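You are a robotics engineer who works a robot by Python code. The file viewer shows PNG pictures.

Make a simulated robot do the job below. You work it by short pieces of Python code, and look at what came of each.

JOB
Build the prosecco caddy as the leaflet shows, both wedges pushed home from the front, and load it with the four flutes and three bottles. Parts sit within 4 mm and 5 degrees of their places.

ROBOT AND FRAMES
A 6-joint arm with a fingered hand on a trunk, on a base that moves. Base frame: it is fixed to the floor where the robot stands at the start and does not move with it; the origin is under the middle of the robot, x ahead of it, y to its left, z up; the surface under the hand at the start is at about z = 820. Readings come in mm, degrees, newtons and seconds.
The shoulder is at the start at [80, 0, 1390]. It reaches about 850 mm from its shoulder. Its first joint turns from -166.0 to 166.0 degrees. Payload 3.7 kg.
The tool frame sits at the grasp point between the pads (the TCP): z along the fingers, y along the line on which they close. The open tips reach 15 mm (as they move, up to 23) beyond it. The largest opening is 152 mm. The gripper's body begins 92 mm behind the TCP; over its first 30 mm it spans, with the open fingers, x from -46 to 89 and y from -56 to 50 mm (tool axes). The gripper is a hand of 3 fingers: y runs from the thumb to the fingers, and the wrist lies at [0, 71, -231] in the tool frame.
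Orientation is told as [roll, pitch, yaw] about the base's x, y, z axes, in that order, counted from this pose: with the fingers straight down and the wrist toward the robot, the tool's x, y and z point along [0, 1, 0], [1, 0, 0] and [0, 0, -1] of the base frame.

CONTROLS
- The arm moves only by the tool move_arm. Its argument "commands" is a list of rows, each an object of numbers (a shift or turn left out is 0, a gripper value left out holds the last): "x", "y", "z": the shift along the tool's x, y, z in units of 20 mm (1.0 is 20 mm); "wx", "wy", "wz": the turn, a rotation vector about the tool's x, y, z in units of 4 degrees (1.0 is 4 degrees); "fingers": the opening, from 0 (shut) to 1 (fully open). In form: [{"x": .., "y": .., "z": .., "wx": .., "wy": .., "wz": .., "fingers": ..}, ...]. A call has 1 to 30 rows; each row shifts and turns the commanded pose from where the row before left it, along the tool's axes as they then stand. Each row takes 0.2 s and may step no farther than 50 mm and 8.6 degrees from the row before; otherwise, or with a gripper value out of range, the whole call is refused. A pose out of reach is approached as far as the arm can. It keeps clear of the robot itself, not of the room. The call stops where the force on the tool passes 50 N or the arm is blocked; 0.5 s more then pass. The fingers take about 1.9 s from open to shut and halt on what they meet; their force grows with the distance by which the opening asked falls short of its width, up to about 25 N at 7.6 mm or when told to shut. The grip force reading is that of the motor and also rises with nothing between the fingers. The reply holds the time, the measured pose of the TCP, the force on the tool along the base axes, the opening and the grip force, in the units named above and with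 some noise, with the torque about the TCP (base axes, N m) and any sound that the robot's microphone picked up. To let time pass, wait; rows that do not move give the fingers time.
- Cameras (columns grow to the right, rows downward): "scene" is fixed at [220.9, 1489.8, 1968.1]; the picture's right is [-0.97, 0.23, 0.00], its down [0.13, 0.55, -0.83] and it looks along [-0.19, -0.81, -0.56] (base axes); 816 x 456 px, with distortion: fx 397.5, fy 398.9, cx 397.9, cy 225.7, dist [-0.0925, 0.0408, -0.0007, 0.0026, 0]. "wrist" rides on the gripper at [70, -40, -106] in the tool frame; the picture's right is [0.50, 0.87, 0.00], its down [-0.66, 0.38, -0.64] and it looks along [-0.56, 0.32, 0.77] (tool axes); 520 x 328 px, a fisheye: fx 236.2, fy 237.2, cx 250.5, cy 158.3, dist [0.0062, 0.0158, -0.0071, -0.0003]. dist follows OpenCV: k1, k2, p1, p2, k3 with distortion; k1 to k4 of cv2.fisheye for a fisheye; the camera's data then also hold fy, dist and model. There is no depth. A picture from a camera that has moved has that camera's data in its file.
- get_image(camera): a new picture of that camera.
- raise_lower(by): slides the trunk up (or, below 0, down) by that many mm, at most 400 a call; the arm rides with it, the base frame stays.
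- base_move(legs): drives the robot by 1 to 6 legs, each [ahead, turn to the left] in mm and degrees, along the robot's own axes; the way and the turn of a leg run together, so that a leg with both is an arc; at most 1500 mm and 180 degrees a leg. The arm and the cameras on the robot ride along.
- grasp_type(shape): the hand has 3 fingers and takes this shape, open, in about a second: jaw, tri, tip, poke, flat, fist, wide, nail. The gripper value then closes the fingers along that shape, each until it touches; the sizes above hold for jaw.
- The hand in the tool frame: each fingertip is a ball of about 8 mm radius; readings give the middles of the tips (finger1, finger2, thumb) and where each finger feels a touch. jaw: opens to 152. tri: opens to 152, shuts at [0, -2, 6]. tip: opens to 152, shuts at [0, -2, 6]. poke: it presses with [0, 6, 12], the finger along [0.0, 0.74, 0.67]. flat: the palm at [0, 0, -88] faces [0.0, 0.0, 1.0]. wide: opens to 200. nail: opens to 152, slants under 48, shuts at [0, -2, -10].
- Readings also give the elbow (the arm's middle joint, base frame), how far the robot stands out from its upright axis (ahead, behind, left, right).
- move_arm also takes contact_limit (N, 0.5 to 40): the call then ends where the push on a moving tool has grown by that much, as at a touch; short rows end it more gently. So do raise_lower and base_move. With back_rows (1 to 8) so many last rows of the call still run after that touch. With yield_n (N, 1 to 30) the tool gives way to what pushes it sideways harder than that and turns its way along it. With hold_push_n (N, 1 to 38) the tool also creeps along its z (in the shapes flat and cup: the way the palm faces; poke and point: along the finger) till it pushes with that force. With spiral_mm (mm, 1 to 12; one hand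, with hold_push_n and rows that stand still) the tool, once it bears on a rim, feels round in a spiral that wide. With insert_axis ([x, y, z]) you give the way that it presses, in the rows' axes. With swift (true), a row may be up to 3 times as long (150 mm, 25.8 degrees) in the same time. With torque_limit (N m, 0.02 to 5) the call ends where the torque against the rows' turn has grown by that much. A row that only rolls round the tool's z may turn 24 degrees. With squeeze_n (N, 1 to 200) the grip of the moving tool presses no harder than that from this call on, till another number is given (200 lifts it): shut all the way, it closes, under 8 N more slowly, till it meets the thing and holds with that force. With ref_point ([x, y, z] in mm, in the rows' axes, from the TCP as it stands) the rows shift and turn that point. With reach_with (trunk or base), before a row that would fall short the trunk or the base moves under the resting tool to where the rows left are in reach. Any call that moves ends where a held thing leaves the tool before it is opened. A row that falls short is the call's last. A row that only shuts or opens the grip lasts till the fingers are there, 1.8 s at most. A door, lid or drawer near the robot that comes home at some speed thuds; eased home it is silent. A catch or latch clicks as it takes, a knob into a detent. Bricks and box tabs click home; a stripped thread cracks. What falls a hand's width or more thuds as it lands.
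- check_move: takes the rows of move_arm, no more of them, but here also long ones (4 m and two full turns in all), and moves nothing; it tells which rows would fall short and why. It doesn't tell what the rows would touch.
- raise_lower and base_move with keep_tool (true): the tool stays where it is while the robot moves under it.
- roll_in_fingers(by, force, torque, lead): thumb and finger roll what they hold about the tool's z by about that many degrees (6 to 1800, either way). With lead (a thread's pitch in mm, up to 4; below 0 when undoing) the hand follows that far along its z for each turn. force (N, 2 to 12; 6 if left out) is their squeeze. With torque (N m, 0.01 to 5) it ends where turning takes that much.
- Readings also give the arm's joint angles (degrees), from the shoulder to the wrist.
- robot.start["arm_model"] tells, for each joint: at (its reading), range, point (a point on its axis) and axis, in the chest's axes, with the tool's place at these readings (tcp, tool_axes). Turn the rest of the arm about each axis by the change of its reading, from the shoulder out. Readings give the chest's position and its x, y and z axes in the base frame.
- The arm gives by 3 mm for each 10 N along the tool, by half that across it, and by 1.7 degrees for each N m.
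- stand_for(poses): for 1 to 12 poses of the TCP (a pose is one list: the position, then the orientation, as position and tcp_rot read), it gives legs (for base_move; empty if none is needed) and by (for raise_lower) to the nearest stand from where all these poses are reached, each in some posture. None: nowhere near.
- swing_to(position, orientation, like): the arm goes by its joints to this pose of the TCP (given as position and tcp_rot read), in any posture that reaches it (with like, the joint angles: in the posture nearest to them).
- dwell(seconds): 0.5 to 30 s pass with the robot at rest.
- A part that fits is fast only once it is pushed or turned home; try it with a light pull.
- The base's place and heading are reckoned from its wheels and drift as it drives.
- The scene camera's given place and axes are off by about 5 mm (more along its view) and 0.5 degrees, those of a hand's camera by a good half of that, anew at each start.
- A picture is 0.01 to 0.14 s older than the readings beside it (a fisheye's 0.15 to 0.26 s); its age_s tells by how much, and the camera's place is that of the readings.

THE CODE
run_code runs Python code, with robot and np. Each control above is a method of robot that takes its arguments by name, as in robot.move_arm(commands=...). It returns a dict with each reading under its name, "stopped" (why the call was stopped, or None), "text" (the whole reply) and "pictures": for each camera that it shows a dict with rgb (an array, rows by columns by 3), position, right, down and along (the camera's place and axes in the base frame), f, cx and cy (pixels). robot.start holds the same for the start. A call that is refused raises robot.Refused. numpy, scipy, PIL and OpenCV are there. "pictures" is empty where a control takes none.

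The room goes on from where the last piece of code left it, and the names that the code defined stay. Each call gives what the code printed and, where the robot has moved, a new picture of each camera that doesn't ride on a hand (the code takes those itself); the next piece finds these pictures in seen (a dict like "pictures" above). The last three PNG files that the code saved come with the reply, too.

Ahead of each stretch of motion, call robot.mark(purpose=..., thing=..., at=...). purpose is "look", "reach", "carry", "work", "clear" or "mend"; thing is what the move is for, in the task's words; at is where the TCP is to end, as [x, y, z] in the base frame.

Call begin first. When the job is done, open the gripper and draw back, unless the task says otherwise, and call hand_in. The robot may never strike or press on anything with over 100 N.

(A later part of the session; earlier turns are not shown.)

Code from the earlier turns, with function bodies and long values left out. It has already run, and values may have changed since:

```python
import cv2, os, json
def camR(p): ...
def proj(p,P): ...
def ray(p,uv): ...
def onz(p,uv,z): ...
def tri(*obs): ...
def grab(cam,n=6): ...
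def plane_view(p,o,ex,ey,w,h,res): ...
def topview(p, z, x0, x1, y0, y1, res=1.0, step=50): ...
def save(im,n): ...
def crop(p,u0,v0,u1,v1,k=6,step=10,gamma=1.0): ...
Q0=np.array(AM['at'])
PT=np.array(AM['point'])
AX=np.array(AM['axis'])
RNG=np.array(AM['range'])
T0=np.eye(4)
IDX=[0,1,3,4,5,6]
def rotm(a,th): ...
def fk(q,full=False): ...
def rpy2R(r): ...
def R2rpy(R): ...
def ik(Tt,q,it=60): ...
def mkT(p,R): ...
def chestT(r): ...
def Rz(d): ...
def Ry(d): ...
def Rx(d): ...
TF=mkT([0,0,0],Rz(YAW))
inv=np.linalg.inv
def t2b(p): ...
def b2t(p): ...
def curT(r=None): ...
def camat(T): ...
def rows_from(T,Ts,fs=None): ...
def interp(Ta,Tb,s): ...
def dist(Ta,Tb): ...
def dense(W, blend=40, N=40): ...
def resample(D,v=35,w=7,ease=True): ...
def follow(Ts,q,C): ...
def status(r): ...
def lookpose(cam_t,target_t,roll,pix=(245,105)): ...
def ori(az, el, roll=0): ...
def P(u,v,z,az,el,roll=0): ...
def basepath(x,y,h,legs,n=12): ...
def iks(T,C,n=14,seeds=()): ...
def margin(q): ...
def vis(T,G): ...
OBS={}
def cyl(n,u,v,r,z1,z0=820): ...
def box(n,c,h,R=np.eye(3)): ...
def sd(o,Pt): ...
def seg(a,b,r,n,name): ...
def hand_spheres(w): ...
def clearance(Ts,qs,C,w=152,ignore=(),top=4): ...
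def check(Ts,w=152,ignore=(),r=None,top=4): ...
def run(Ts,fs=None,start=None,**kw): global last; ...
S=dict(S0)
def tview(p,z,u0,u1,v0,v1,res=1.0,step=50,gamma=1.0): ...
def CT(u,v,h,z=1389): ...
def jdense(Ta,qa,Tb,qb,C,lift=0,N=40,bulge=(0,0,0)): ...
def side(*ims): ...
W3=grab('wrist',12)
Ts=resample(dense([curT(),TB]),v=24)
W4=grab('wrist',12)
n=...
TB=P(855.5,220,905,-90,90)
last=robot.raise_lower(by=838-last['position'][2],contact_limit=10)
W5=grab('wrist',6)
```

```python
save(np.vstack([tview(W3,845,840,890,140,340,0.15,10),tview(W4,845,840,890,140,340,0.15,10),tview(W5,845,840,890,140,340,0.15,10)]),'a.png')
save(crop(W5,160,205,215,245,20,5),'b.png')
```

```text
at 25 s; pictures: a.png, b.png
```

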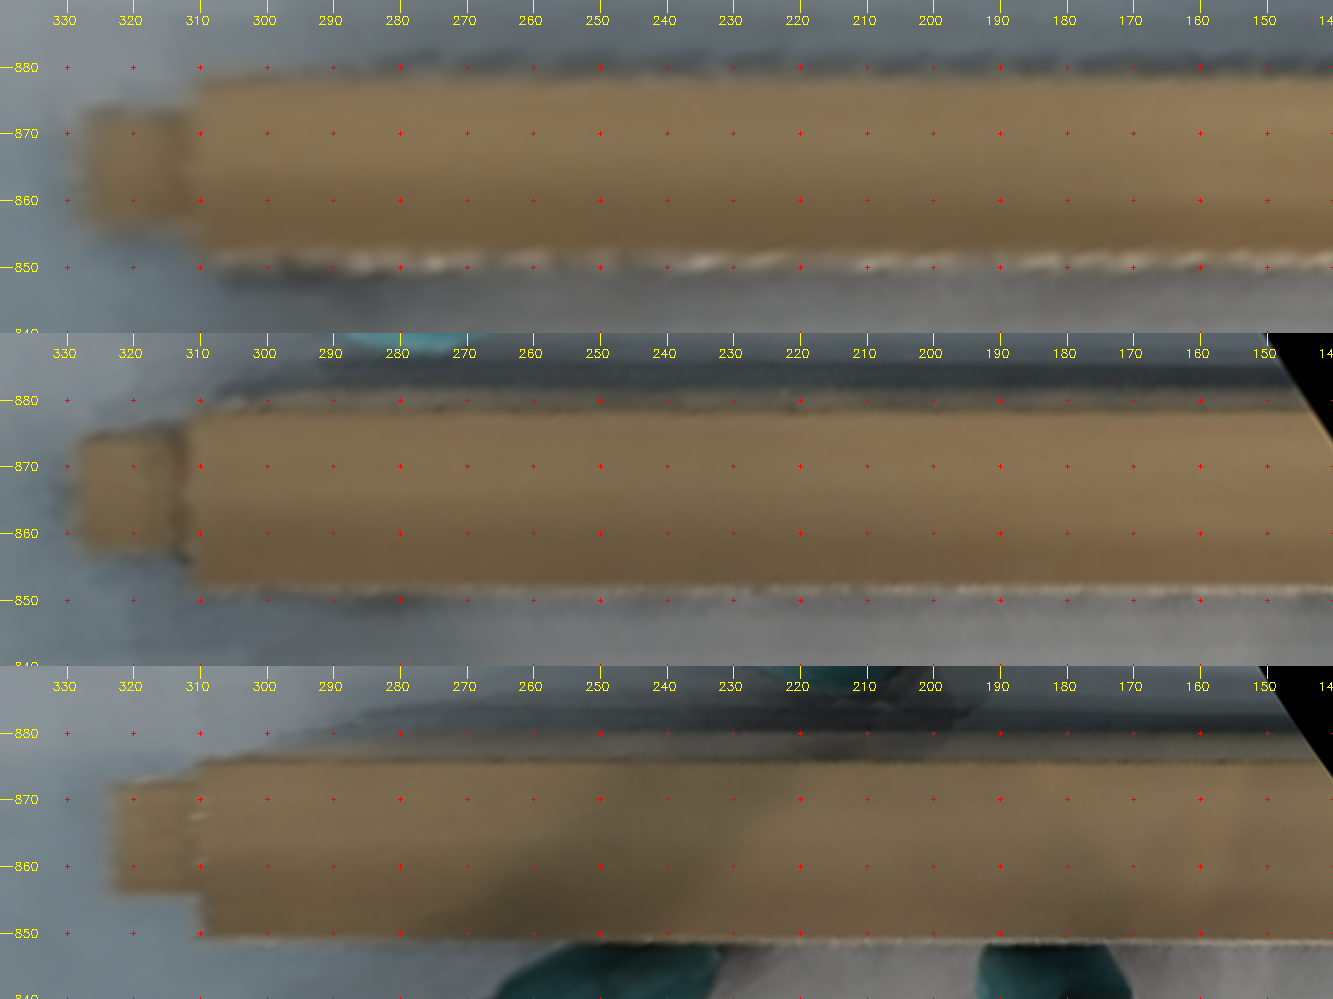

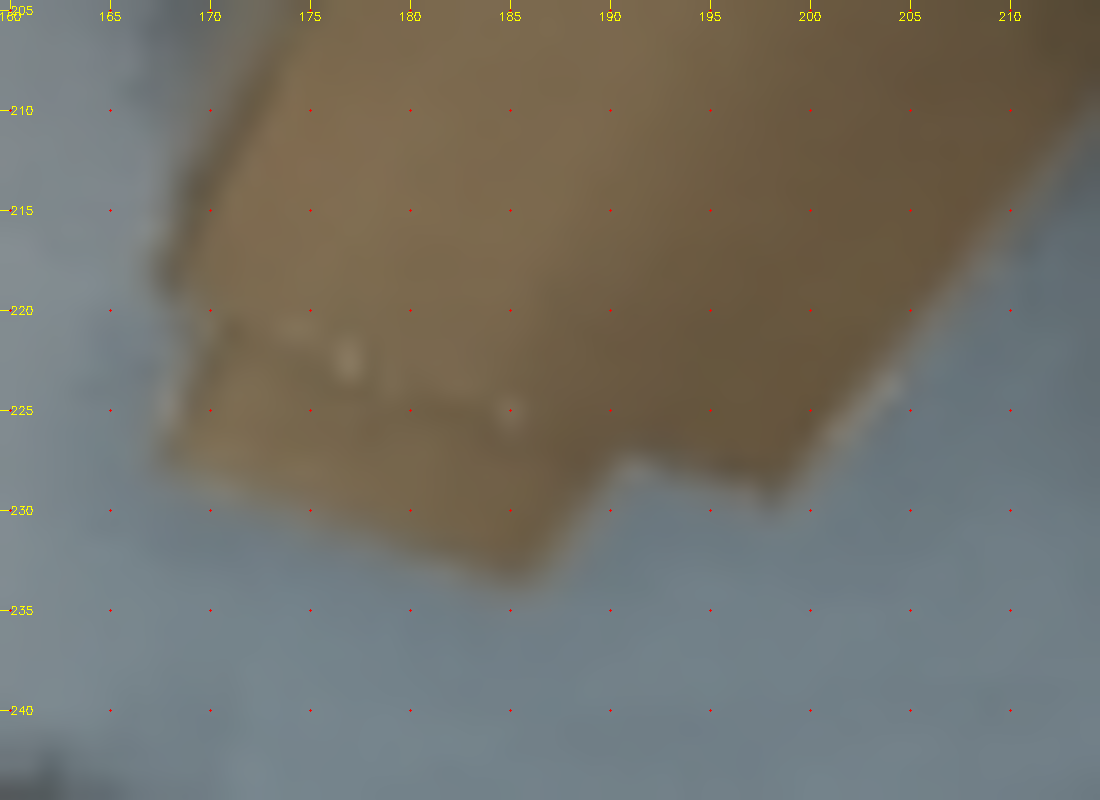

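```python
last=robot.move_arm(commands=[{'fingers':0}]); status(last); print(last['fingertips'])
W6=grab('wrist',6); T6=curT()
save(cv2.resize(W6['rgb'],None,fx=3,fy=3,interpolation=cv2.INTER_CUBIC),'w.png')
```

```text
stopped None | t 26.6 | tab [854.4 219.2 838.8] rpy [-0.3, -0.2, 161.1] F(tab) [0.1 0.4 0.2] w 37.1 g 0.0 q [-34.6, 45.9, 0.0, 42.2, -18.7, -52.1, -149.6]
   mean force [-0.28, -0.06, 0.06]
   touch [[21.8, 6.2, 7.2], None, [-0.2, -22.0, 6.9]]
   joints allow a turn about the tool's z of [30.0, -10.0]
[[21.5, 12.8, 6.1], [-25.8, 13.4, 6.7], [0.7, -28.7, 7.4]]
at 27 s; pictures: scene, w.png
```

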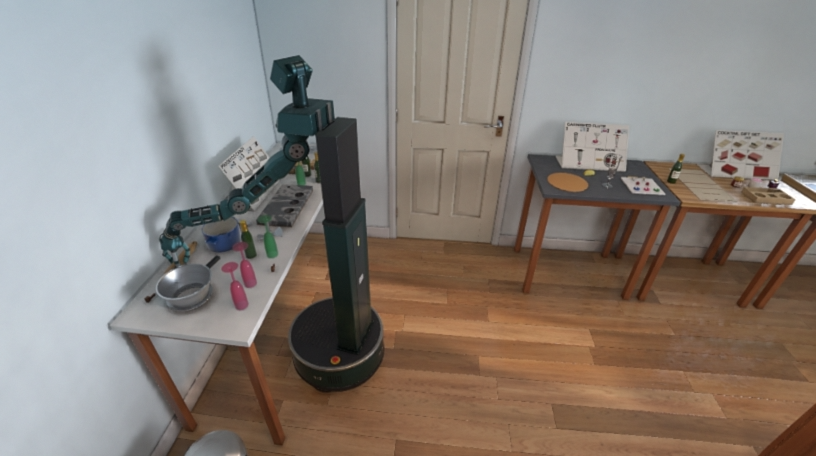

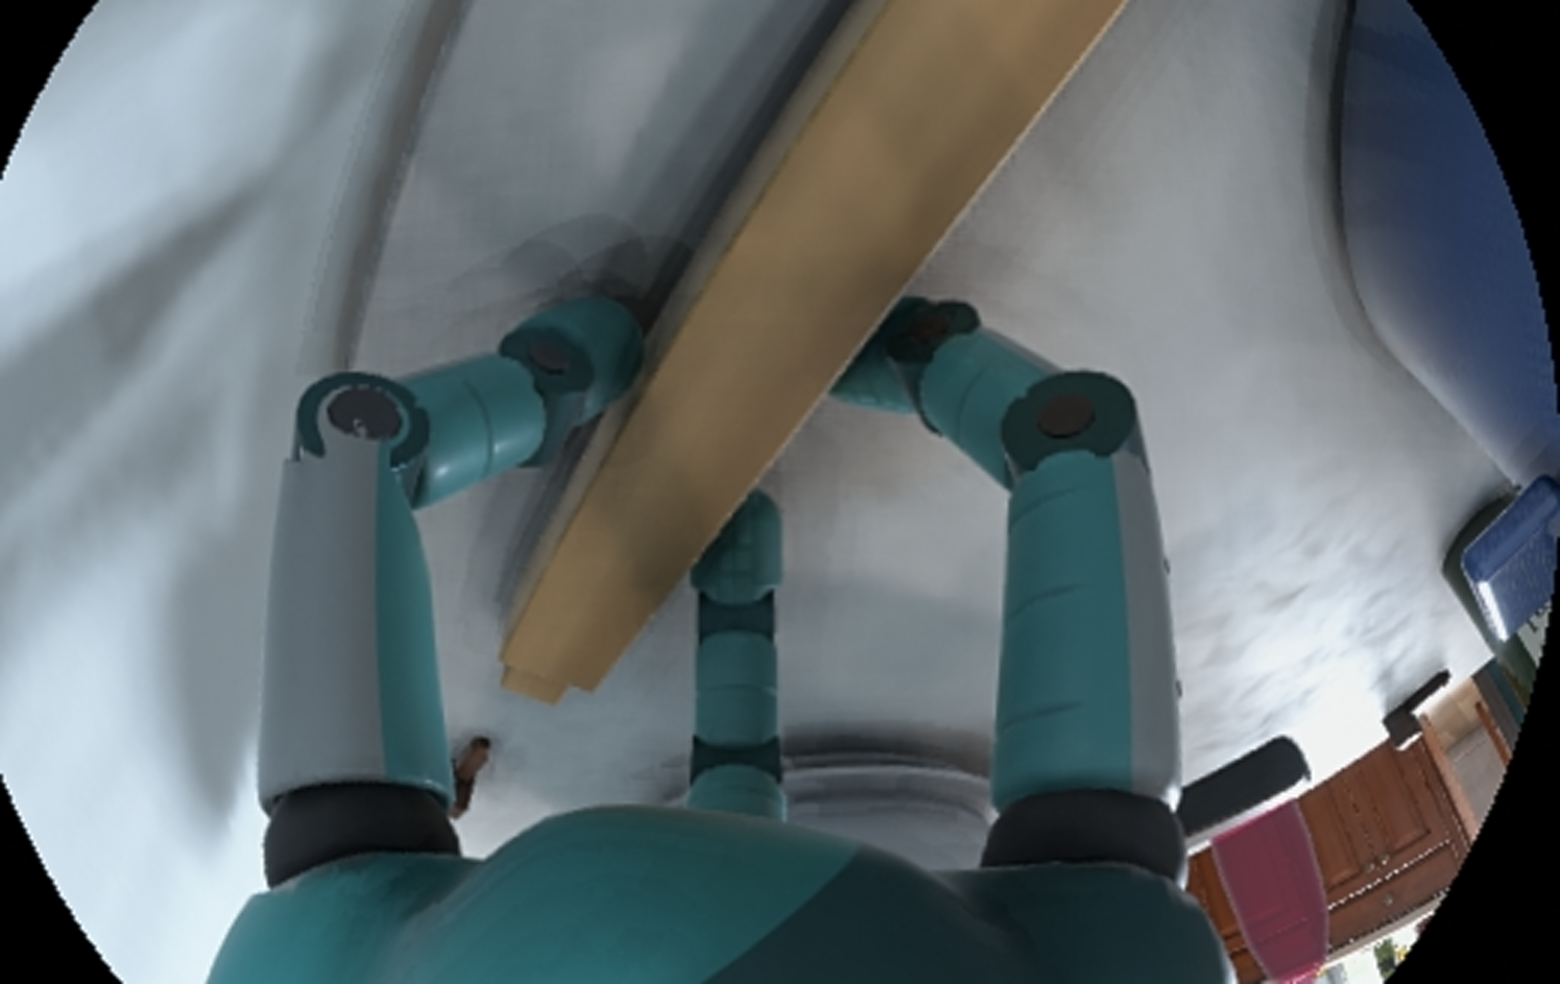

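```python
last=robot.dwell(seconds=0.6); status(last); print(last['text'])
```

```text
stopped None | t 27.1 | tab [854.7 219.3 838.6] rpy [-0.3, -0.2, 161.2] F(tab) [0.2 0.2 0.3] w 35.3 g 25.5 q [-34.6, 46.0, 0.0, 42.1, -18.7, -52.0, -149.6]
   mean force [-0.02, -0.1, 0.2]
   touch [[14.2, 1.6, 8.5], [-15.0, 3.7, 6.2], [0.4, -25.2, 6.2]]
time_s: 27.1
position: [879.0, -77.0, 838.6]
tcp_rot: [-0.3, -0.2, 161.2]
wrist_force: [0.2, 0.1, 0.3]
mean force: [-0.02, -0.1, 0.2]
ft_torque: [0.01, -0.02, 0.04]
width: 35.3
grip_force: 25.5
shape: jaw
fingertips: [[13.7, 7.7, 4.3], [-15.0, 9.0, 2.3], [0.8, -30.0, 7.0]]
touch: [[14.2, 1.6, 8.5], [-15.0, 3.7, 6.2], [0.4, -25.2, 6.2]]
joint angles: [-34.6, 46.0, 0.0, 42.1, -18.7, -52.0, -149.6]
elbow: [553.9, -78.3, 1112.6]
trunk travel left (down, up): [-683.0, 157.0]
robot x, y, heading: [215.4, -55.1, -29.9]
stands out: [661.0, 268.0, 371.0, 304.0]
chest position: [214.7, -58.0, 1325.2]
chest axes: [[0.8661, -0.4999, -0.0002], [0.4999, 0.8661, -0.0002], [0.0002, 0.0001, 1.0]]
at 27 s; pictures: scene
```

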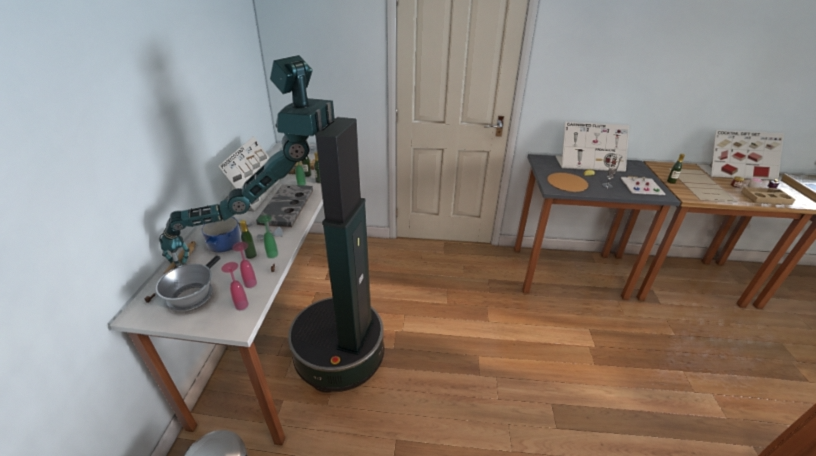

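```python
cyl('bottleR1',424,-648,25,1008)
for v in (-380,-450,-520):
  for z in (1330,1400):
    Cn=CT(215,v,-90,z); print('stand',v,z)
    for n,T in (('left',P(580,-166,930,0,0)),('right',P(580,-512,930,0,0)),('p1 a',P(690,-745,838,0,90)),('p1 b',P(770,-735,838,180,90)),('rack',P(630,-830,870,0,90))):
        for s_ in iks(T,Cn,n=10): print('  ',n,s_.round(0),margin(s_).round(0),clearance([T],[s_],Cn,60,top=2,ignore=('table','board')))
```

```text
stand -380 1330
   left [-149.   -5.    0.   91.   76.   20.   15.] 15.0 [('pot', (117, 'thumb', 0)), ('leaflet', (141, 'finger', 0))]
   left [-149.   -5.    0.   91. -104.  -20. -165.] 7.0 [('pot', (117, 'thumb', 0)), ('leaflet', (141, 'finger', 0))]
   right [-48. -18.   0. 102.  91. -82.  -7.] 33.0 [('fluteGR', (10, 'fingerbase', 0)), ('bottleR1', (25, 'wrist', 0))]
stand -380 1400
   left [-149.   -1.    0.   69.   43.   28.   50.] 15.0 [('pot', (117, 'thumb', 0)), ('leaflet', (141, 'finger', 0))]
   left [-149.   -1.    0.   69. -137.  -28. -130.] 15.0 [('pot', (117, 'thumb', 0)), ('leaflet', (141, 'finger', 0))]
   right [-48. -14.   0.  82.  93. -83. -22.] 32.0 [('fluteGR', (10, 'fingerbase', 0)), ('bottleR1', (25, 'wrist', 0))]
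stand -450 1330
   left [-155.    5.    0.   78.   77.   26.   14.] 9.0 [('pot', (117, 'thumb', 0)), ('leaflet', (141, 'finger', 0))]
   left [-155.    5.    0.   78. -103.  -26. -166.] 6.0 [('pot', (117, 'thumb', 0)), ('leaflet', (141, 'finger', 0))]
   right [-69. -24.   0. 106.  95. -62. -10.] 41.0 [('fluteGR', (10, 'fingerbase', 0)), ('bottleR1', (25, 'wrist', 0))]
   rack [ -48.   55.    0.   29.   31. -110.   52.] 4.0 [('bottleR2', (62, 'palm', 0)), ('bottleR1', (108, 'upper', 0))]
stand -450 1400
   left [-155.   11.    0.   54. -132.  -35. -133.] 9.0 [('pot', (117, 'thumb', 0)), ('leaflet', (141, 'finger', 0))]
   left [-155.   11.    0.   54.   49.   35.   47.] 9.0 [('pot', (117, 'thumb', 0)), ('leaflet', (141, 'finger', 0))]
   right [-69. -20.   0.  86. 102. -64. -26.] 46.0 [('fluteGR', (10, 'fingerbase', 0)), ('bottleR1', (25, 'wrist', 0))]
stand -520 1330
   left [-160.   18.    0.   61.   71.   32.   22.] 4.0 [('pot', (117, 'thumb', 0)), ('leaflet', (141, 'finger', 0))]
   right [-97. -26.   0. 106. 104. -34. -17.] 40.0 [('fluteGR', (10, 'fingerbase', 0)), ('bottleR1', (25, 'wrist', 0))]
   right [-97. -26.   0. 106. -76.  34. 163.] 9.0 [('fluteGR', (10, 'fingerbase', 0)), ('bottleR1', (25, 'wrist', 0))]
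   p1 a [ -66.   43.    0.   46.   37. -105.   70.] 10.0 [('leaflet', (2, 'camera', 0)), ('bottleR2', (10, 'elbow', 0))]
stand -520 1400
   right [-97. -21.   0.  87. -58.  40. 140.] 15.0 [('fluteGR', (10, 'fingerbase', 0)), ('bottleR1', (25, 'wrist', 0))]
   right [-97. -21.   0.  87. 122. -40. -40.] 42.0 [('fluteGR', (10, 'fingerbase', 0)), ('bottleR1', (25, 'wrist', 0))]
   rack [ -54.   43.    0.   38.   33. -105.   56.] 10.0 [('bottleR2', (62, 'palm', 0)), ('leaflet', (110, 'camera', 0))]
at 27 s; pictures: none, as the robot has not moved
```

```python
def hand_spheres(w):
    r=8+w/2; S=[]
    S+=seg([0,25,-177],[0,0,-135],48,3,'palm')+seg([70,-40,-118],[50,-28,-135],24,2,'camera')
    kr=50+0.25*r   # knuckle radius
    for d,n in (((0.866,0.5),'finger'),((-0.866,0.5),'finger'),((0,-1),'thumb')):
        tip=np.array([d[0]*r,d[1]*r,6]); kn=np.array([d[0]*kr,d[1]*kr,-30]); rt=np.array([d[0]*40,d[1]*40,-95])
        S+=seg(tip,kn,9,5,n)+seg(kn,rt,11,5,n+'base')
    return S
HELD=[]
def clearance(Ts,qs,C,w=152,ignore=(),top=4):
    best={}
    obs=dict(OBS); Ct=inv(TF)@C
    obs['column']=('b',Ct[:3,:3]@[-115,0,0]*np.array([1,1,0])+[Ct[0,3],Ct[1,3],800],np.array([60,100,660.]),Ct[:3,:3])
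    for i,(T,q) in enumerate(zip(Ts,qs)):
        _,p,a=fk(q,True); p=p@C[:3,:3].T+C[:3,3]; a=a@C[:3,:3].T
        S=seg(p[1],p[2],54,6,'upper')+seg(p[2],p[3],50,2,'elbow')+seg(p[3],p[4],46,5,'fore')+seg(p[4]-a[5]*100,p[5],46,5,'wrist')
        ww=w[i] if hasattr(w,'__len__') else w
        S+=[(T[:3,:3]@c+T[:3,3],r,n) for c,r,n in hand_spheres(ww)+HELD]
        Pt=b2t([s[0] for s in S]); rr=np.array([s[1] for s in S])
        for n,o in obs.items():
            if n in ignore: continue
            d=sd(o,Pt)-rr; j=d.argmin()
            if n not in best or d[j]<best[n][0]: best[n]=(round(float(d[j])),S[j][2],i)
    return sorted(best.items(),key=lambda kv:kv[1][0])[:top]
HELD=seg([-105,-11,6],[155,-11,6],16,12,'post')
def fakeat(Cn,q):
    f=dict(last); f['chest position']=Cn[:3,3]; f['chest axes']=Cn[:3,:3].T; f['joint angles']=q; return f
C=chestT(last); q0=np.array(last['joint angles']); print(b2t(C[:3,3]))
Cu=C.copy(); Cu[2,3]+=100; Tu=curT(); Tu[2,3]+=100
u0,v0,_=b2t(C[:3,3]); C90=CT(u0,v0,-90,Cu[2,3])
for par in [(580,-166,930,0,0),(580,-166,1000,0,0)]:
    for s_ in iks(P(*par),C90,n=10): print(par,s_.round(0),margin(s_).round(0),clearance([P(*par)],[s_],C90,35,top=3))
for az in (-20,-30,-40):
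    TC=P(600,-190,1030,az,0)
    for qc in iks(TC,Cu,n=10):
        print(az,qc.round(0),margin(qc).round(0),clearance([TC],[qc],Cu,35,top=3))
```

```text
[ 221.77525031   16.60808085 1325.2       ]
(580, -166, 930, 0, 0) [-36.  -6.   0.  68.  88. -93. -28.] 22.0 [('board', (-22, 'post', 0)), ('table', (-11, 'post', 0)), ('column', (80, 'upper', 0))]
(580, -166, 1000, 0, 0) [-36. -12.   0.  91.  89. -94. -11.] 21.0 [('board', (38, 'post', 0)), ('column', (53, 'upper', 0)), ('table', (59, 'post', 0))]
-20 [ 61. -17.   0. 102.  90. -92.  -5.] 23.0 [('column', (48, 'upper', 0)), ('board', (68, 'post', 0)), ('table', (89, 'post', 0))]
-30 [ 54. -23.   0. 106.  92. -75.  -8.] 40.0 [('column', (21, 'upper', 0)), ('board', (68, 'post', 0)), ('table', (89, 'post', 0))]
-40 [ 41. -28.   0. 108.  97. -52. -12.] 38.0 [('column', (-15, 'upper', 0)), ('board', (68, 'post', 0)), ('table', (89, 'post', 0))]
at 27 s; pictures: none, as the robot has not moved
```

```python
TC=P(605,-185,1020,-17,0)
qc,e=ik(inv(Cu)@TC,[61,-17,0,102,90,-92,-5]); print(qc.round(0),e)
for lift,bu in ((110,(-30,0,0)),(140,(-40,0,0)),(90,(-60,0,0))):
    D=jdense(Tu,q0,TC,qc,Cu,lift=lift,bulge=bu)
    Ts=resample(D,v=42,w=10); qs=check(Ts,w=35,r=fakeat(Cu,q0),top=6)
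    print([b2t(T[:3,3]).round(0).tolist() for T in Ts[::3]])
q=qc
for h in np.linspace(-10,-90,9):
    Cn=CT(u0,v0,h,Cu[2,3]); q,e=ik(inv(Cn)@TC,q); print(h,q.round(0),round(e,1),clearance([TC],[q],Cn,35,top=2))
```

```text
[ 61. -16.   0.  98.  89. -94.  -7.] 0.0006654520229535957
rows 28 ikerr 0.0 margin 19.0 maxdq 7.0 qend [ 61. -16.   0.  98.  89. -94.  -7.] [('pot', (-75, 'post', 5)), ('pothandle', (9, 'post', 8)), ('wall', (26, 'thumbbase', 0)), ('bottleL', (44, 'post', 12)), ('table', (50, 'post', 5)), ('column', (53, 'upper', 27))]
[[851.0, 213.0, 938.0], [826.0, 174.0, 943.0], [805.0, 136.0, 963.0], [791.0, 93.0, 992.0], [778.0, 42.0, 1021.0], [760.0, -19.0, 1043.0], [731.0, -81.0, 1053.0], [690.0, -137.0, 1048.0], [639.0, -175.0, 1032.0], [605.0, -185.0, 1020.0]]
rows 28 ikerr 0.0 margin 13.0 maxdq 7.0 qend [ 61. -16.   0.  98.  89. -94.  -7.] [('pot', (-61, 'post', 4)), ('pothandle', (9, 'post', 6)), ('wall', (27, 'thumbbase', 0)), ('bottleL', (35, 'post', 12)), ('column', (53, 'upper', 27)), ('board', (58, 'post', 27))]
[[850.0, 213.0, 939.0], [823.0, 174.0, 953.0], [799.0, 136.0, 982.0], [782.0, 93.0, 1017.0], [768.0, 42.0, 1050.0], [750.0, -19.0, 1073.0], [722.0, -81.0, 1079.0], [683.0, -137.0, 1068.0], [636.0, -175.0, 1041.0], [605.0, -185.0, 1020.0]]
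rows 28 ikerr 0.0 margin 19.0 maxdq 7.0 qend [ 61. -16.   0.  98.  89. -94.  -7.] [('pot', (-74, 'post', 4)), ('pothandle', (1, 'post', 7)), ('bottleL', (16, 'post', 12)), ('wall', (28, 'thumbbase', 0)), ('table', (40, 'post', 5)), ('column', (53, 'upper', 27))]
[[850.0, 213.0, 937.0], [816.0, 174.0, 936.0], [787.0, 136.0, 951.0], [766.0, 93.0, 975.0], [749.0, 42.0, 1002.0], [730.0, -19.0, 1023.0], [704.0, -81.0, 1035.0], [670.0, -137.0, 1034.0], [630.0, -175.0, 1026.0], [605.0, -185.0, 1020.0]]
-10.0 [ 61. -15.   0.  98.  89. -94.  -7.] 0.0 [('column', (54, 'upper', 0)), ('board', (58, 'post', 0))]
-20.0 [ 49. -17.   0. 100.  90. -92.  -8.] 0.0 [('column', (37, 'upper', 0)), ('board', (58, 'post', 0))]
-30.0 [ 36. -19.   0. 101.  90. -89.  -8.] 0.0 [('column', (19, 'upper', 0)), ('board', (58, 'post', 0))]
-40.0 [ 22. -20.   0. 102.  91. -85.  -8.] 0.0 [('column', (4, 'upper', 0)), ('board', (58, 'post', 0))]
-50.0 [  7. -20.   0. 102.  91. -80.  -9.] 0.0 [('column', (-5, 'upper', 0)), ('board', (58, 'post', 0))]
-60.0 [ -8. -20.   0. 102.  92. -76.  -9.] 0.0 [('column', (-5, 'upper', 0)), ('board', (58, 'post', 0))]
-70.0 [-22. -20.   0. 102.  93. -71.  -9.] 0.0 [('column', (4, 'upper', 0)), ('board', (58, 'post', 0))]
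-80.0 [-36. -19.   0. 101.  93. -67.  -9.] 0.0 [('column', (19, 'upper', 0)), ('board', (58, 'post', 0))]
-90.0 [-49. -17.   0. 100.  94. -64.  -8.] 0.0 [('column', (37, 'upper', 0)), ('board', (58, 'post', 0))]
at 27 s; pictures: none, as the robot has not moved
```

```python
def jdense(Ta,qa,Tb,qb,C,lift=0,N=40,bulge=(0,0,0),warp=None,skew=1.0):
    Ea=inv(C@fk(qa))@Ta; Eb=inv(C@fk(qb))@Tb; D=[]
    for s in np.linspace(0,1,N):
        sj=np.full(7,s) if warp is None else s+np.array(warp)*s*(1-s)
        T=C@fk(qa*(1-sj)+qb*sj)@interp(Ea,Eb,s); T[:3,3]+=(TF[:3,:3]@np.array(bulge,float)+[0,0,lift])*np.sin(np.pi*(s+(skew-1)*s*(1-s))); D.append(T)
    return D
Cu=C.copy(); Cu[2,3]+=150; Tu=curT(); Tu[2,3]+=150
TC=P(610,-190,1010,-15,0)
qc,e=ik(inv(Cu)@TC,[61,-17,0,102,90,-92,-5]); print(qc.round(0),e)
for lift,bu,warp,sk in ((110,(-30,0,0),None,2),(90,(-30,0,0),[0,0,0,0.8,0,0.8,-0.5],1.8),(60,(-30,0,0),[0,-0.5,0,0.8,0,0.8,-0.5],1.8),(100,(-20,0,0),[0,-0.3,0,0.8,0,0.8,0],1.8)):
    D=jdense(Tu,q0,TC,qc,Cu,lift=lift,bulge=bu,warp=warp,skew=sk)
    Ts=resample(D,v=42,w=10); qs=check(Ts,w=35,r=fakeat(Cu,q0),top=6)
    print([b2t(T[:3,3]).round(0).tolist() for T in Ts[::3]])
q=qc
for h in np.linspace(-10,-90,9):
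    Cn=CT(u0,v0,h,Cu[2,3]); q,e=ik(inv(Cn)@TC,q); print(h,q.round(0),round(e,1),clearance([TC],[q],Cn,35,top=2))
print(ik(inv(Cn)@P(580,-166,925,0,0),q))
```

```text
[ 61.  -9.   0.  79.  88. -96. -20.] 0.00040860771446248653
rows 28 ikerr 0.0 margin 19.0 maxdq 8.0 qend [ 61.  -9.   0.  79.  88. -96. -20.] [('pot', (5, 'thumbbase', 17)), ('bottleL', (22, 'post', 11)), ('wall', (28, 'thumbbase', 0)), ('board', (41, 'post', 25)), ('pothandle', (48, 'post', 5)), ('table', (59, 'post', 24))]
[[849.0, 212.0, 992.0], [811.0, 169.0, 1017.0], [783.0, 130.0, 1036.0], [769.0, 90.0, 1040.0], [762.0, 43.0, 1033.0], [754.0, -12.0, 1019.0], [735.0, -71.0, 1005.0], [700.0, -127.0, 996.0], [650.0, -171.0, 999.0], [610.0, -190.0, 1010.0]]
rows 28 ikerr 0.0 margin 16.0 maxdq 9.0 qend [ 61.  -9.   0.  79.  88. -96. -20.] [('bottleL', (4, 'post', 12)), ('pot', (8, 'post', 4)), ('wall', (29, 'thumbbase', 0)), ('board', (48, 'post', 27)), ('pothandle', (55, 'post', 4)), ('table', (69, 'post', 27))]
[[848.0, 209.0, 992.0], [801.0, 150.0, 1015.0], [761.0, 106.0, 1035.0], [737.0, 70.0, 1047.0], [726.0, 30.0, 1053.0], [717.0, -18.0, 1054.0], [703.0, -73.0, 1050.0], [676.0, -127.0, 1039.0], [639.0, -171.0, 1023.0], [610.0, -190.0, 1010.0]]
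rows 28 ikerr 0.0 margin 19.0 maxdq 8.0 qend [ 61.  -9.   0.  79.  88. -96. -20.] [('pot', (16, 'post', 3)), ('wall', (25, 'thumbbase', 0)), ('board', (48, 'post', 27)), ('leaflet', (56, 'post', 20)), ('bottleL', (62, 'post', 12)), ('table', (69, 'post', 27))]
[[851.0, 210.0, 994.0], [828.0, 154.0, 1027.0], [806.0, 103.0, 1055.0], [790.0, 53.0, 1072.0], [776.0, 1.0, 1081.0], [757.0, -55.0, 1082.0], [729.0, -110.0, 1073.0], [689.0, -156.0, 1055.0], [642.0, -184.0, 1029.0], [610.0, -190.0, 1010.0]]
rows 28 ikerr 0.0 margin 16.0 maxdq 7.0 qend [ 61.  -9.   0.  79.  88. -96. -20.] [('wall', (20, 'post', 9)), ('pot', (21, 'post', 2)), ('board', (48, 'post', 27)), ('leaflet', (63, 'post', 21)), ('table', (69, 'post', 27)), ('bottleL', (70, 'post', 11))]
[[852.0, 213.0, 994.0], [833.0, 173.0, 1034.0], [818.0, 131.0, 1071.0], [808.0, 85.0, 1093.0], [796.0, 31.0, 1098.0], [778.0, -30.0, 1089.0], [747.0, -90.0, 1071.0], [702.0, -142.0, 1048.0], [648.0, -178.0, 1024.0], [610.0, -190.0, 1010.0]]
-10.0 [ 61.  -9.   0.  79.  88. -96. -20.] 0.0 [('board', (48, 'post', 0)), ('table', (69, 'post', 0))]
-20.0 [ 49. -11.   0.  81.  89. -94. -20.] 0.0 [('board', (48, 'post', 0)), ('column', (60, 'upper', 0))]
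-30.0 [ 36. -13.   0.  82.  90. -91. -21.] 0.0 [('board', (48, 'post', 0)), ('column', (48, 'upper', 0))]
-40.0 [ 22. -14.   0.  83.  91. -88. -21.] 0.0 [('column', (37, 'upper', 0)), ('board', (48, 'post', 0))]
-50.0 [  8. -14.   0.  84.  92. -84. -21.] 0.0 [('column', (31, 'upper', 0)), ('board', (48, 'post', 0))]
-60.0 [ -6. -14.   0.  84.  94. -80. -21.] 0.0 [('column', (30, 'upper', 0)), ('board', (48, 'post', 0))]
-70.0 [-20. -14.   0.  83.  96. -76. -21.] 0.0 [('column', (36, 'upper', 0)), ('board', (48, 'post', 0))]
-80.0 [-34. -13.   0.  82.  97. -72. -22.] 0.0 [('column', (46, 'upper', 0)), ('board', (48, 'post', 0))]
-90.0 [-47. -11.   0.  81.  98. -69. -22.] 0.0 [('board', (48, 'post', 0)), ('column', (58, 'upper', 0))]
(array([-36.32823831,   3.82399981,   0.        ,  40.39965378,
        87.37416562, -92.56761271, -45.84929491]), np.float64(0.005244130035856453))
at 27 s; pictures: none, as the robot has not moved
```

```python
from scipy.optimize import least_squares
from math import comb
AXn=AX/np.maximum(np.linalg.norm(AX,axis=1,keepdims=True),1e-9)
def fkv(Q):
    n=len(Q); R=np.tile(np.eye(3),(n,1,1)); t=np.zeros((n,3)); pts=[]; axs=[]
    for i in IDX:
        pts.append(R@PT[i]+t); axs.append(R@AXn[i])
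        a=AXn[i]; K=np.array([[0,-a[2],a[1]],[a[2],0,-a[0]],[-a[1],a[0],0]]); th=np.radians(Q[:,i]-Q0[i])
        Ri=np.eye(3)+np.sin(th)[:,None,None]*K+(1-np.cos(th))[:,None,None]*(K@K)
        t=t+np.einsum('nij,nj->ni',R,PT[i]-Ri@PT[i]); R=R@Ri
    return R@T0[:3,:3], R@T0[:3,3]+t, np.stack(pts,1), np.stack(axs,1)
def plan(Ta,qa,Tb,qb,C,w=152,want=45,ignore=(),K=3,N=22,init=None,up=None,d0=None,d1=None):
    Ct=inv(TF)@C; obs={k:v for k,v in OBS.items() if k not in ignore}
    obs['column']=('b',Ct[:3,:3]@[-115,0,0]*np.array([1,1,0])+[Ct[0,3],Ct[1,3],800],np.array([60,100,660.]),Ct[:3,:3])
    HS=hand_spheres(w)+HELD; hc=np.array([s[0] for s in HS]); 
    rr=np.r_[[54]*5,[50],[46]*4,[46]*5,[s[1] for s in HS]]
    def Bm(s): return np.array([[comb(K+1,j)*x**j*(1-x)**(K+1-j) for j in range(K+2)] for x in s])
    s=np.linspace(0,1,N); B=Bm(s); lin=np.array([qa*(1-x)+qb*x for x in np.linspace(0,1,K+2)])
    def QQ(x,B):
        Pc=lin.copy(); Pc[1:-1,IDX]+=x.reshape(K,6); return B@Pc
    def dists(Q):
        R,t,p,a=fkv(Q); L=lambda A,Bb,ss:A[:,None]*(1-np.array(ss))[None,:,None]+Bb[:,None]*np.array(ss)[None,:,None]
        Pn=np.concatenate([L(p[:,1],p[:,2],[.2,.4,.6,.8,1]),p[:,3:4],L(p[:,3],p[:,4],[.25,.5,.75,1]),L(p[:,4]-100*a[:,5],p[:,5],[0,.25,.5,.75,1]),np.einsum('nij,mj->nmi',R,hc)+t[:,None]],1)
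        Pn=Pn@Ct[:3,:3].T+Ct[:3,3]
        return np.array([(sd(o,Pn.reshape(-1,3)).reshape(len(Q),-1)-rr).min(1) for o in obs.values()]),R,t
    dE,_,_=dists(np.array([qa,qb]))
    W=np.minimum(want,np.minimum(dE[:,:1]+s[None]*250,dE[:,1:]+(1-s[None])*250))
    def res(x):
        Q=QQ(x,B); d,R,t=dists(Q)
        r=[(np.diff(Q,axis=0)[:,IDX]*[1.5,1.5,1.2,.8,.8,.6]).ravel(),0.35*np.diff(t,axis=0).ravel(),0.7*np.diff(t,2,axis=0).ravel(),
           1.0*np.maximum(0,W-d).ravel(),3*np.maximum(0,RNG[IDX,0]+[6,6,27,6,6,6]-Q[:,IDX]).ravel(),3*np.maximum(0,Q[:,IDX]-RNG[IDX,1]+6).ravel()]
        if up is not None: r.append(up[1]*(R@np.array(up[0],float))[:,:2].ravel())
        if d0 is not None: v=Ct[:3,:3]@(t[1]-t[0]); r.append(30*(v/np.linalg.norm(v)-np.array(d0)/np.linalg.norm(d0)))
        if d1 is not None: v=Ct[:3,:3]@(t[-1]-t[-2]); r.append(30*(v/np.linalg.norm(v)-np.array(d1)/np.linalg.norm(d1)))
        return np.concatenate(r)
    best=None
    for x0 in ([np.zeros(K*6),np.tile([0,5,20,0,0,0.],K)] if init is None else [np.tile(init,K).astype(float)]):
        o=least_squares(res,x0,diff_step=None,max_nfev=40,x_scale=10)
        if best is None or o.cost<best.cost: best=o
    s2=np.linspace(0,1,50); Q=QQ(best.x,Bm(s2))
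    Ea=inv(C@fk(qa))@Ta; Eb=inv(C@fk(qb))@Tb
    return [C@fk(q)@interp(Ea,Eb,x) for q,x in zip(Q,s2)]
def show(Ts,k=3): print([b2t(T[:3,3]).round(0).astype(int).tolist() for T in Ts[::k]])
import time; t0=time.time()
D=plan(Tu,q0,TC,qc,Cu,w=35); print(time.time()-t0)
Ts=resample(D,v=42,w=10); qs=check(Ts,w=35,r=fakeat(Cu,q0),top=6); show(Ts)
```

```text
9.052551746368408
rows 28 ikerr 0.0 margin 8.0 maxdq 9.0 qend [ 61.  -9.   0.  79.  88. -96. -20.] [('wall', (29, 'thumbbase', 0)), ('pot', (43, 'post', 1)), ('board', (48, 'post', 27)), ('bottleL', (58, 'post', 12)), ('table', (69, 'post', 27)), ('column', (70, 'upper', 27))]
[[847, 207, 996], [810, 141, 1023], [785, 93, 1035], [766, 46, 1043], [745, -1, 1047], [722, -45, 1046], [695, -86, 1041], [666, -125, 1030], [634, -164, 1017], [610, -190, 1010]]
at 27 s; pictures: none, as the robot has not moved
```

```python
robot.mark(purpose='carry',thing='post to the left socket',at=t2b([580,-166,930]).round().tolist())
last=robot.raise_lower(by=150); status(last); print(last['fingertips'],last['chest position'])
W7=grab('wrist',6); T7=curT()
if last['grip_force']>15 and not last['stopped']:
    run(Ts,swift=True); print(last['fingertips'])
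    W8=grab('wrist',8); T8=curT()
    save(np.vstack([cv2.resize(W['rgb'],None,fx=2.5,fy=2.5,interpolation=cv2.INTER_CUBIC) for W in (W7,W8)]),'w.png')
```

```text
stopped the held thing left the tool; the commanded pose is now the measured one | t 28.9 | tab [854.3 220.7 927.3] rpy [-0.3, -0.1, 161.2] F(tab) [ 0.4 -0.3  0. ] w 20.1 g 25.1 q [-34.7, 45.4, 0.0, 45.7, -18.0, -54.8, -150.7]
[[3.5, 2.0, -0.1], [-7.0, 4.2, 0.5], [0.0, -8.1, 0.3]] [216.5, -58.4, 1403.3]
at 29 s; pictures: scene
```

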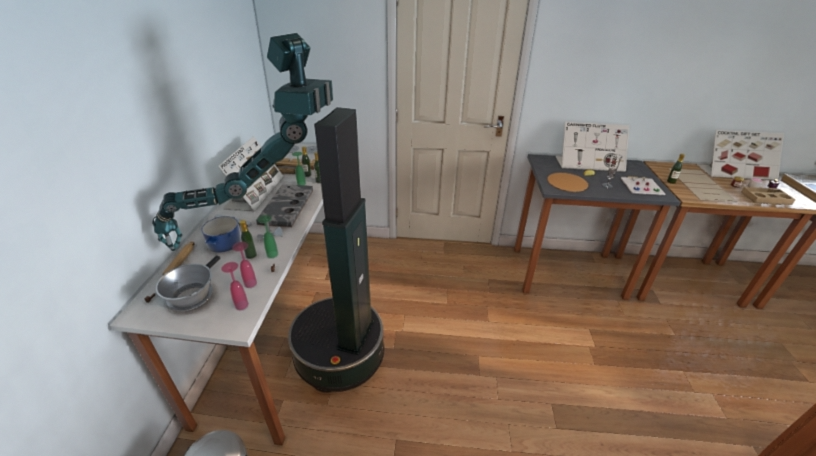

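```python
W7=grab('wrist',10)
save(cv2.resize(W7['rgb'],None,fx=3,fy=3,interpolation=cv2.INTER_CUBIC),'w.png')
save(tview(W7,846,780,980,100,520,0.3,20),'b.png')
print(last['text'])
```

```text
time_s: 28.9
position: [879.1, -75.6, 927.3]
tcp_rot: [-0.3, -0.1, 161.2]
wrist_force: [0.3, -0.4, 0.0]
ft_torque: [0.01, 0.04, 0.01]
width: 20.1
grip_force: 25.1
shape: jaw
fingertips: [[3.5, 2.0, -0.1], [-7.0, 4.2, 0.5], [0.0, -8.1, 0.3]]
joint angles: [-34.7, 45.4, 0.0, 45.7, -18.0, -54.8, -150.7]
elbow: [550.6, -75.6, 1188.3]
trunk travel left (down, up): [-764.0, 76.0]
robot x, y, heading: [215.3, -55.1, -29.9]
stands out: [661.0, 268.0, 370.0, 304.0]
chest position: [216.5, -58.4, 1403.3]
chest axes: [[0.8661, -0.4999, -0.0005], [0.4999, 0.8661, -0.0003], [0.0006, 0.0, 1.0]]
stopped: the held thing left the tool; the commanded pose is now the measured one
at 30 s; pictures: w.png, b.png
```

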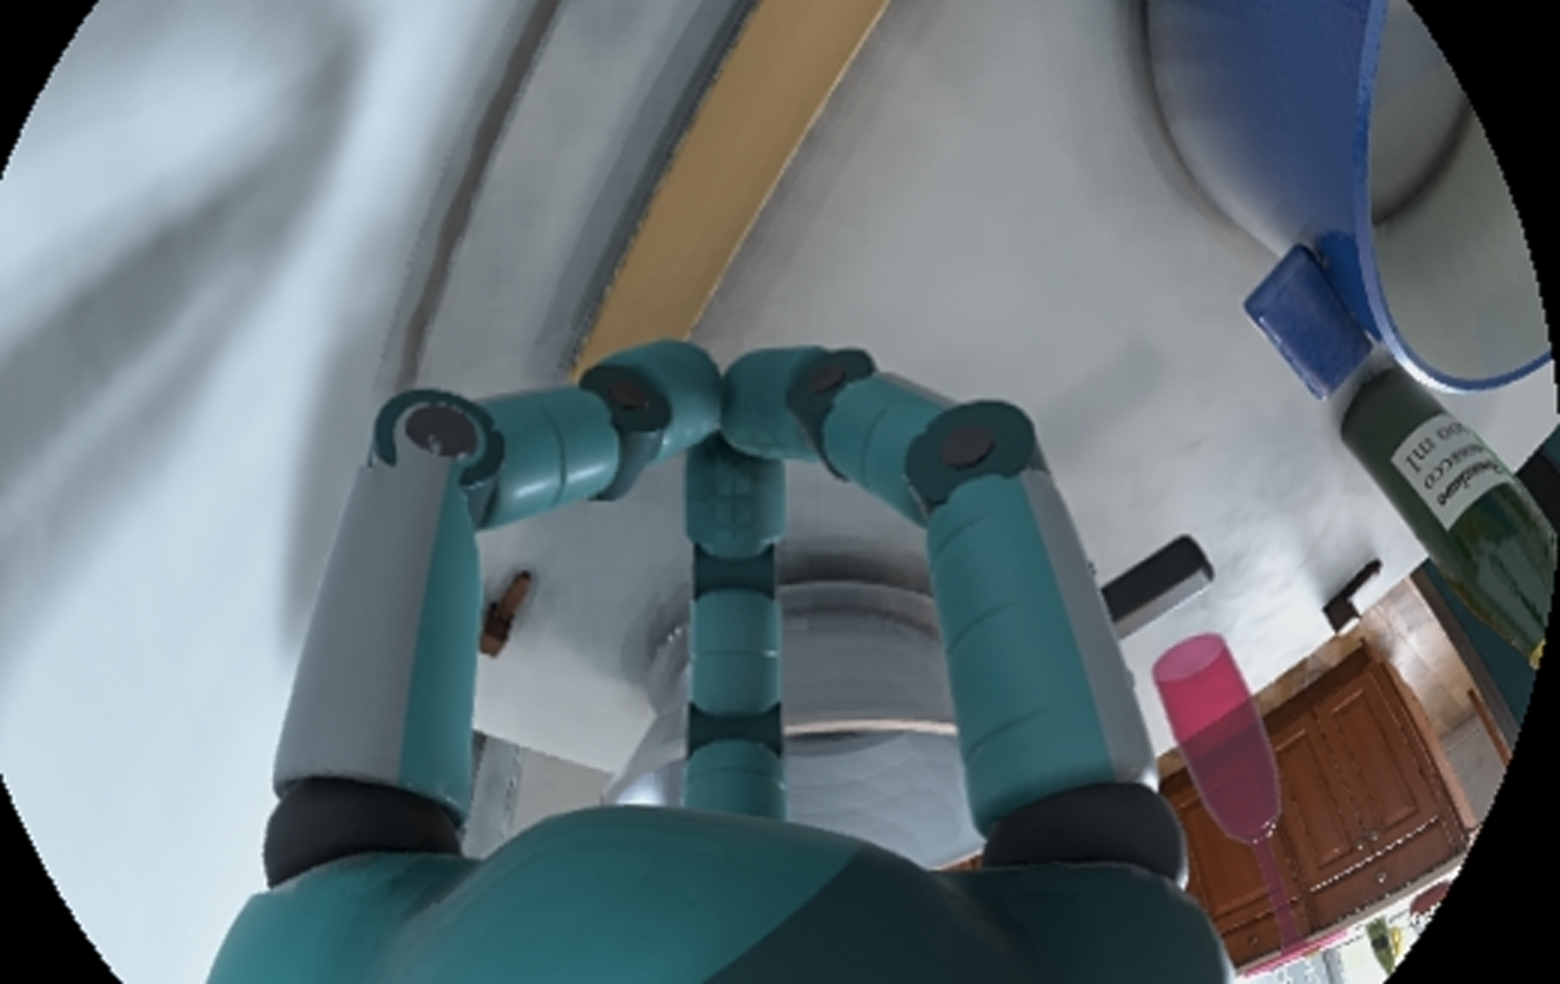

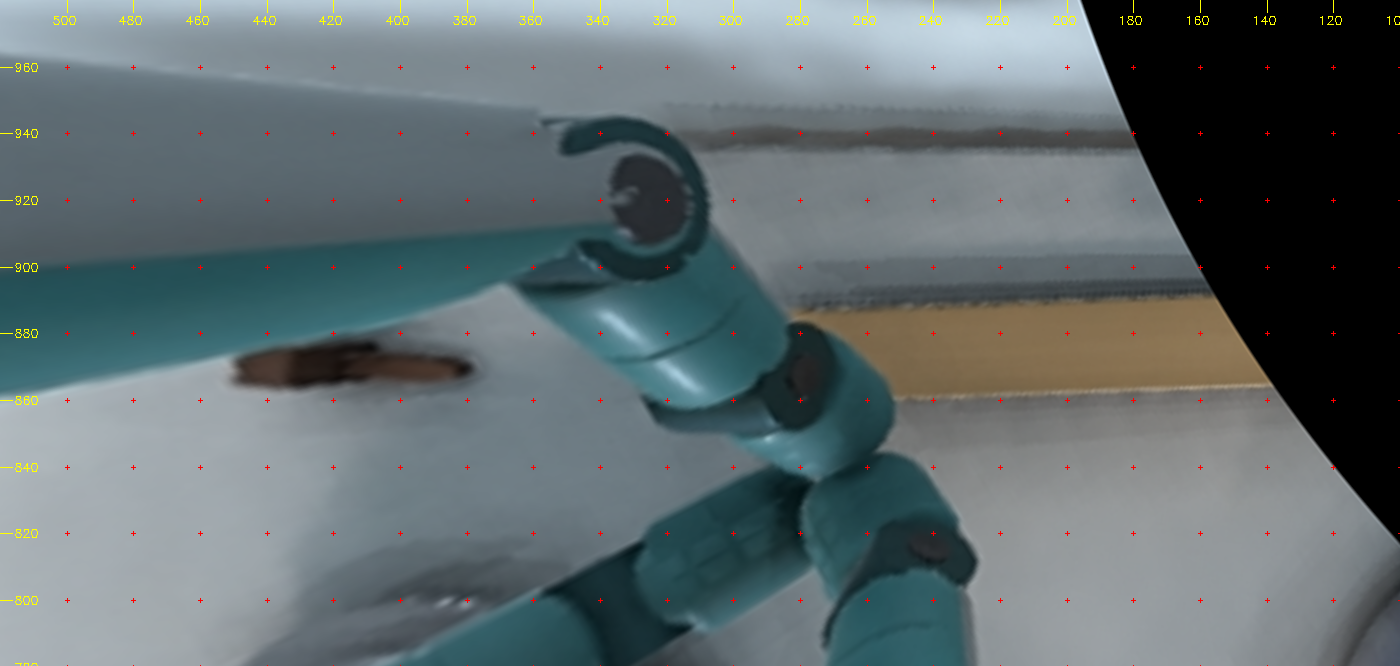

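```python
S2=grab('scene',30)
save(side(crop(S,175,232,205,262,22,5,0.8),crop(S2,175,232,205,262,22,5,0.8)),'a.png')
def stretch(im):
    g=im.astype(float); return np.clip((g-[90,65,35])*4,0,255).astype(np.uint8)
save(np.vstack([stretch(tview(W4,842,840,900,130,330,0.2,10)),stretch(tview(W7,842,840,900,130,330,0.2,10))]),'b.png')
save(cv2.resize(np.hstack([W5['rgb'][60:260,120:380],W6['rgb'][60:260,120:380]]),None,fx=3,fy=3,interpolation=cv2.INTER_CUBIC),'c.png')
```

```text
at 30 s; pictures: a.png, b.png, c.png
```

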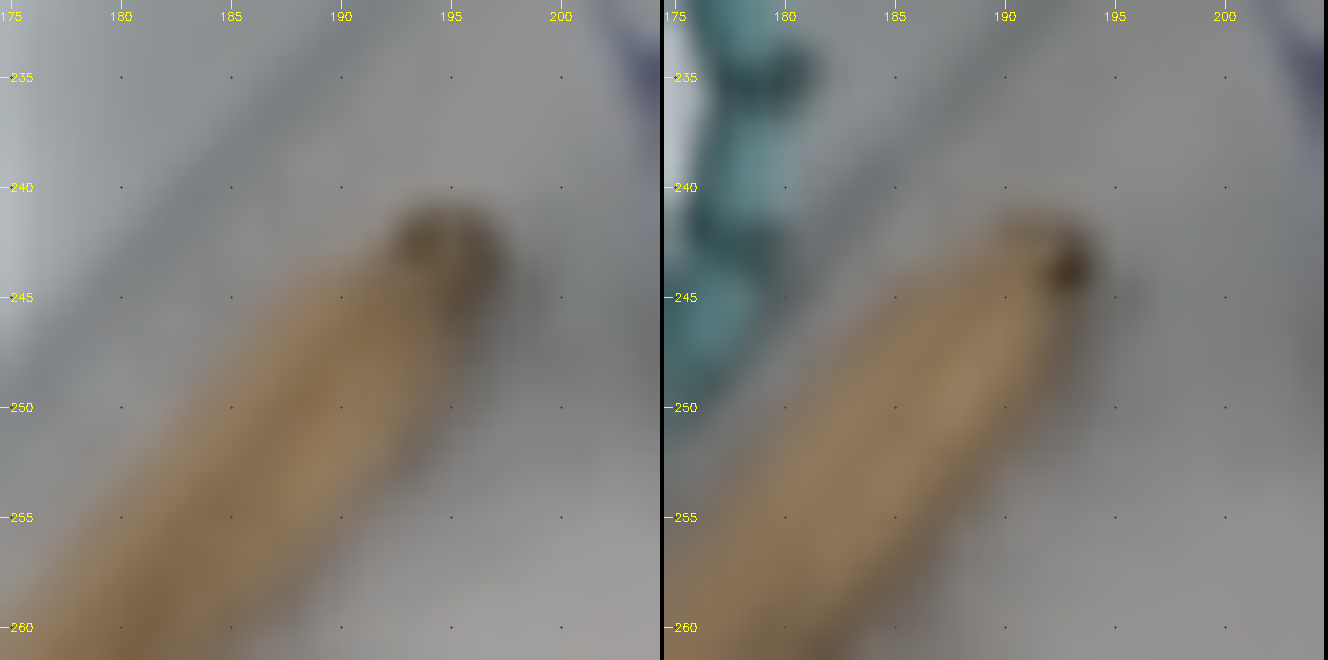

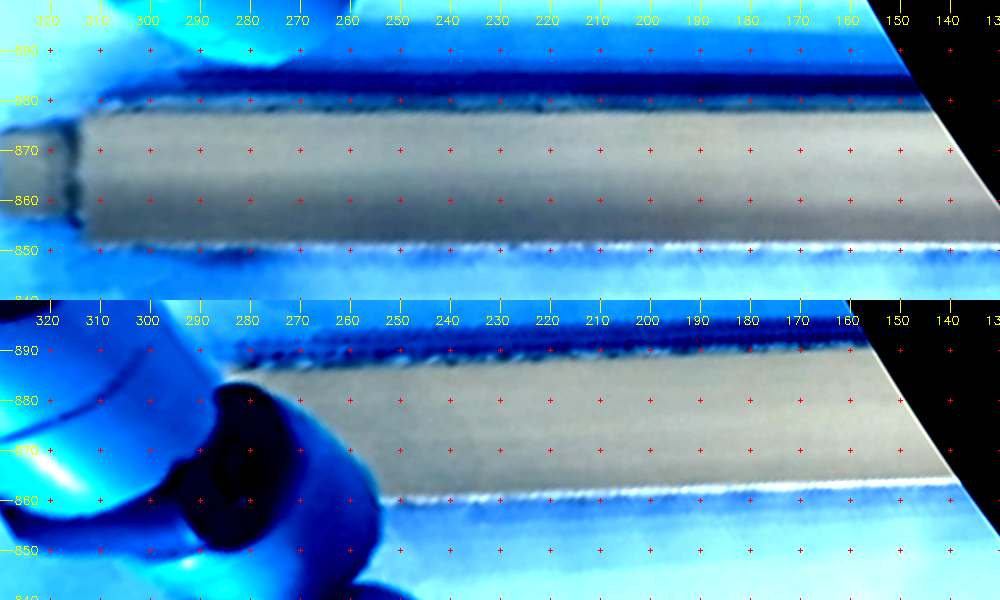

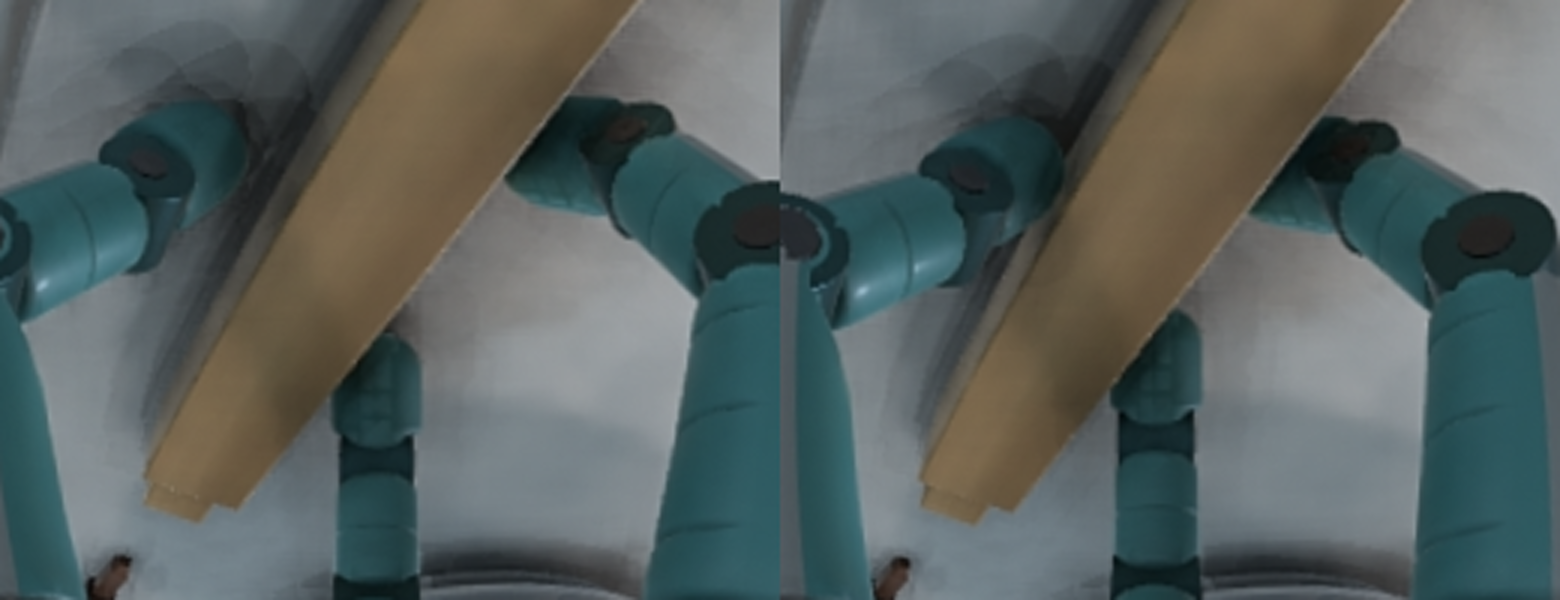

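```python
HELD=[]
robot.mark(purpose='mend',thing='post by the wall',at=t2b([865,215,833]).round().tolist())
TB=P(865,215,900,-87.9,90)
Ts=resample(dense([curT(),TB]),v=10,ease=False)
run(Ts,[0.39]*len(Ts)); print(last['fingertips'],last['chest position'])
W8=grab('wrist',8)
save(np.vstack([tview(W8,842,840,910,130,330,0.15,10)]),'a.png')
```

```text
stopped None | t 31.1 | tab [866.1 214.7 899.9] rpy [-0.3, 0.1, 162.8] F(tab) [-0.2 -0.2  0.7] w 57.8 g 0.1 q [-33.5, 51.3, 0.0, 27.2, -19.6, -42.0, -148.7]
   joints allow a turn about the tool's z of [10.0, -10.0]
[[33.7, 18.9, 6.1], [-33.1, 19.3, 6.3], [0.0, -37.9, 7.3]] [214.3, -58.5, 1405.1]
at 31 s; pictures: scene, a.png
```

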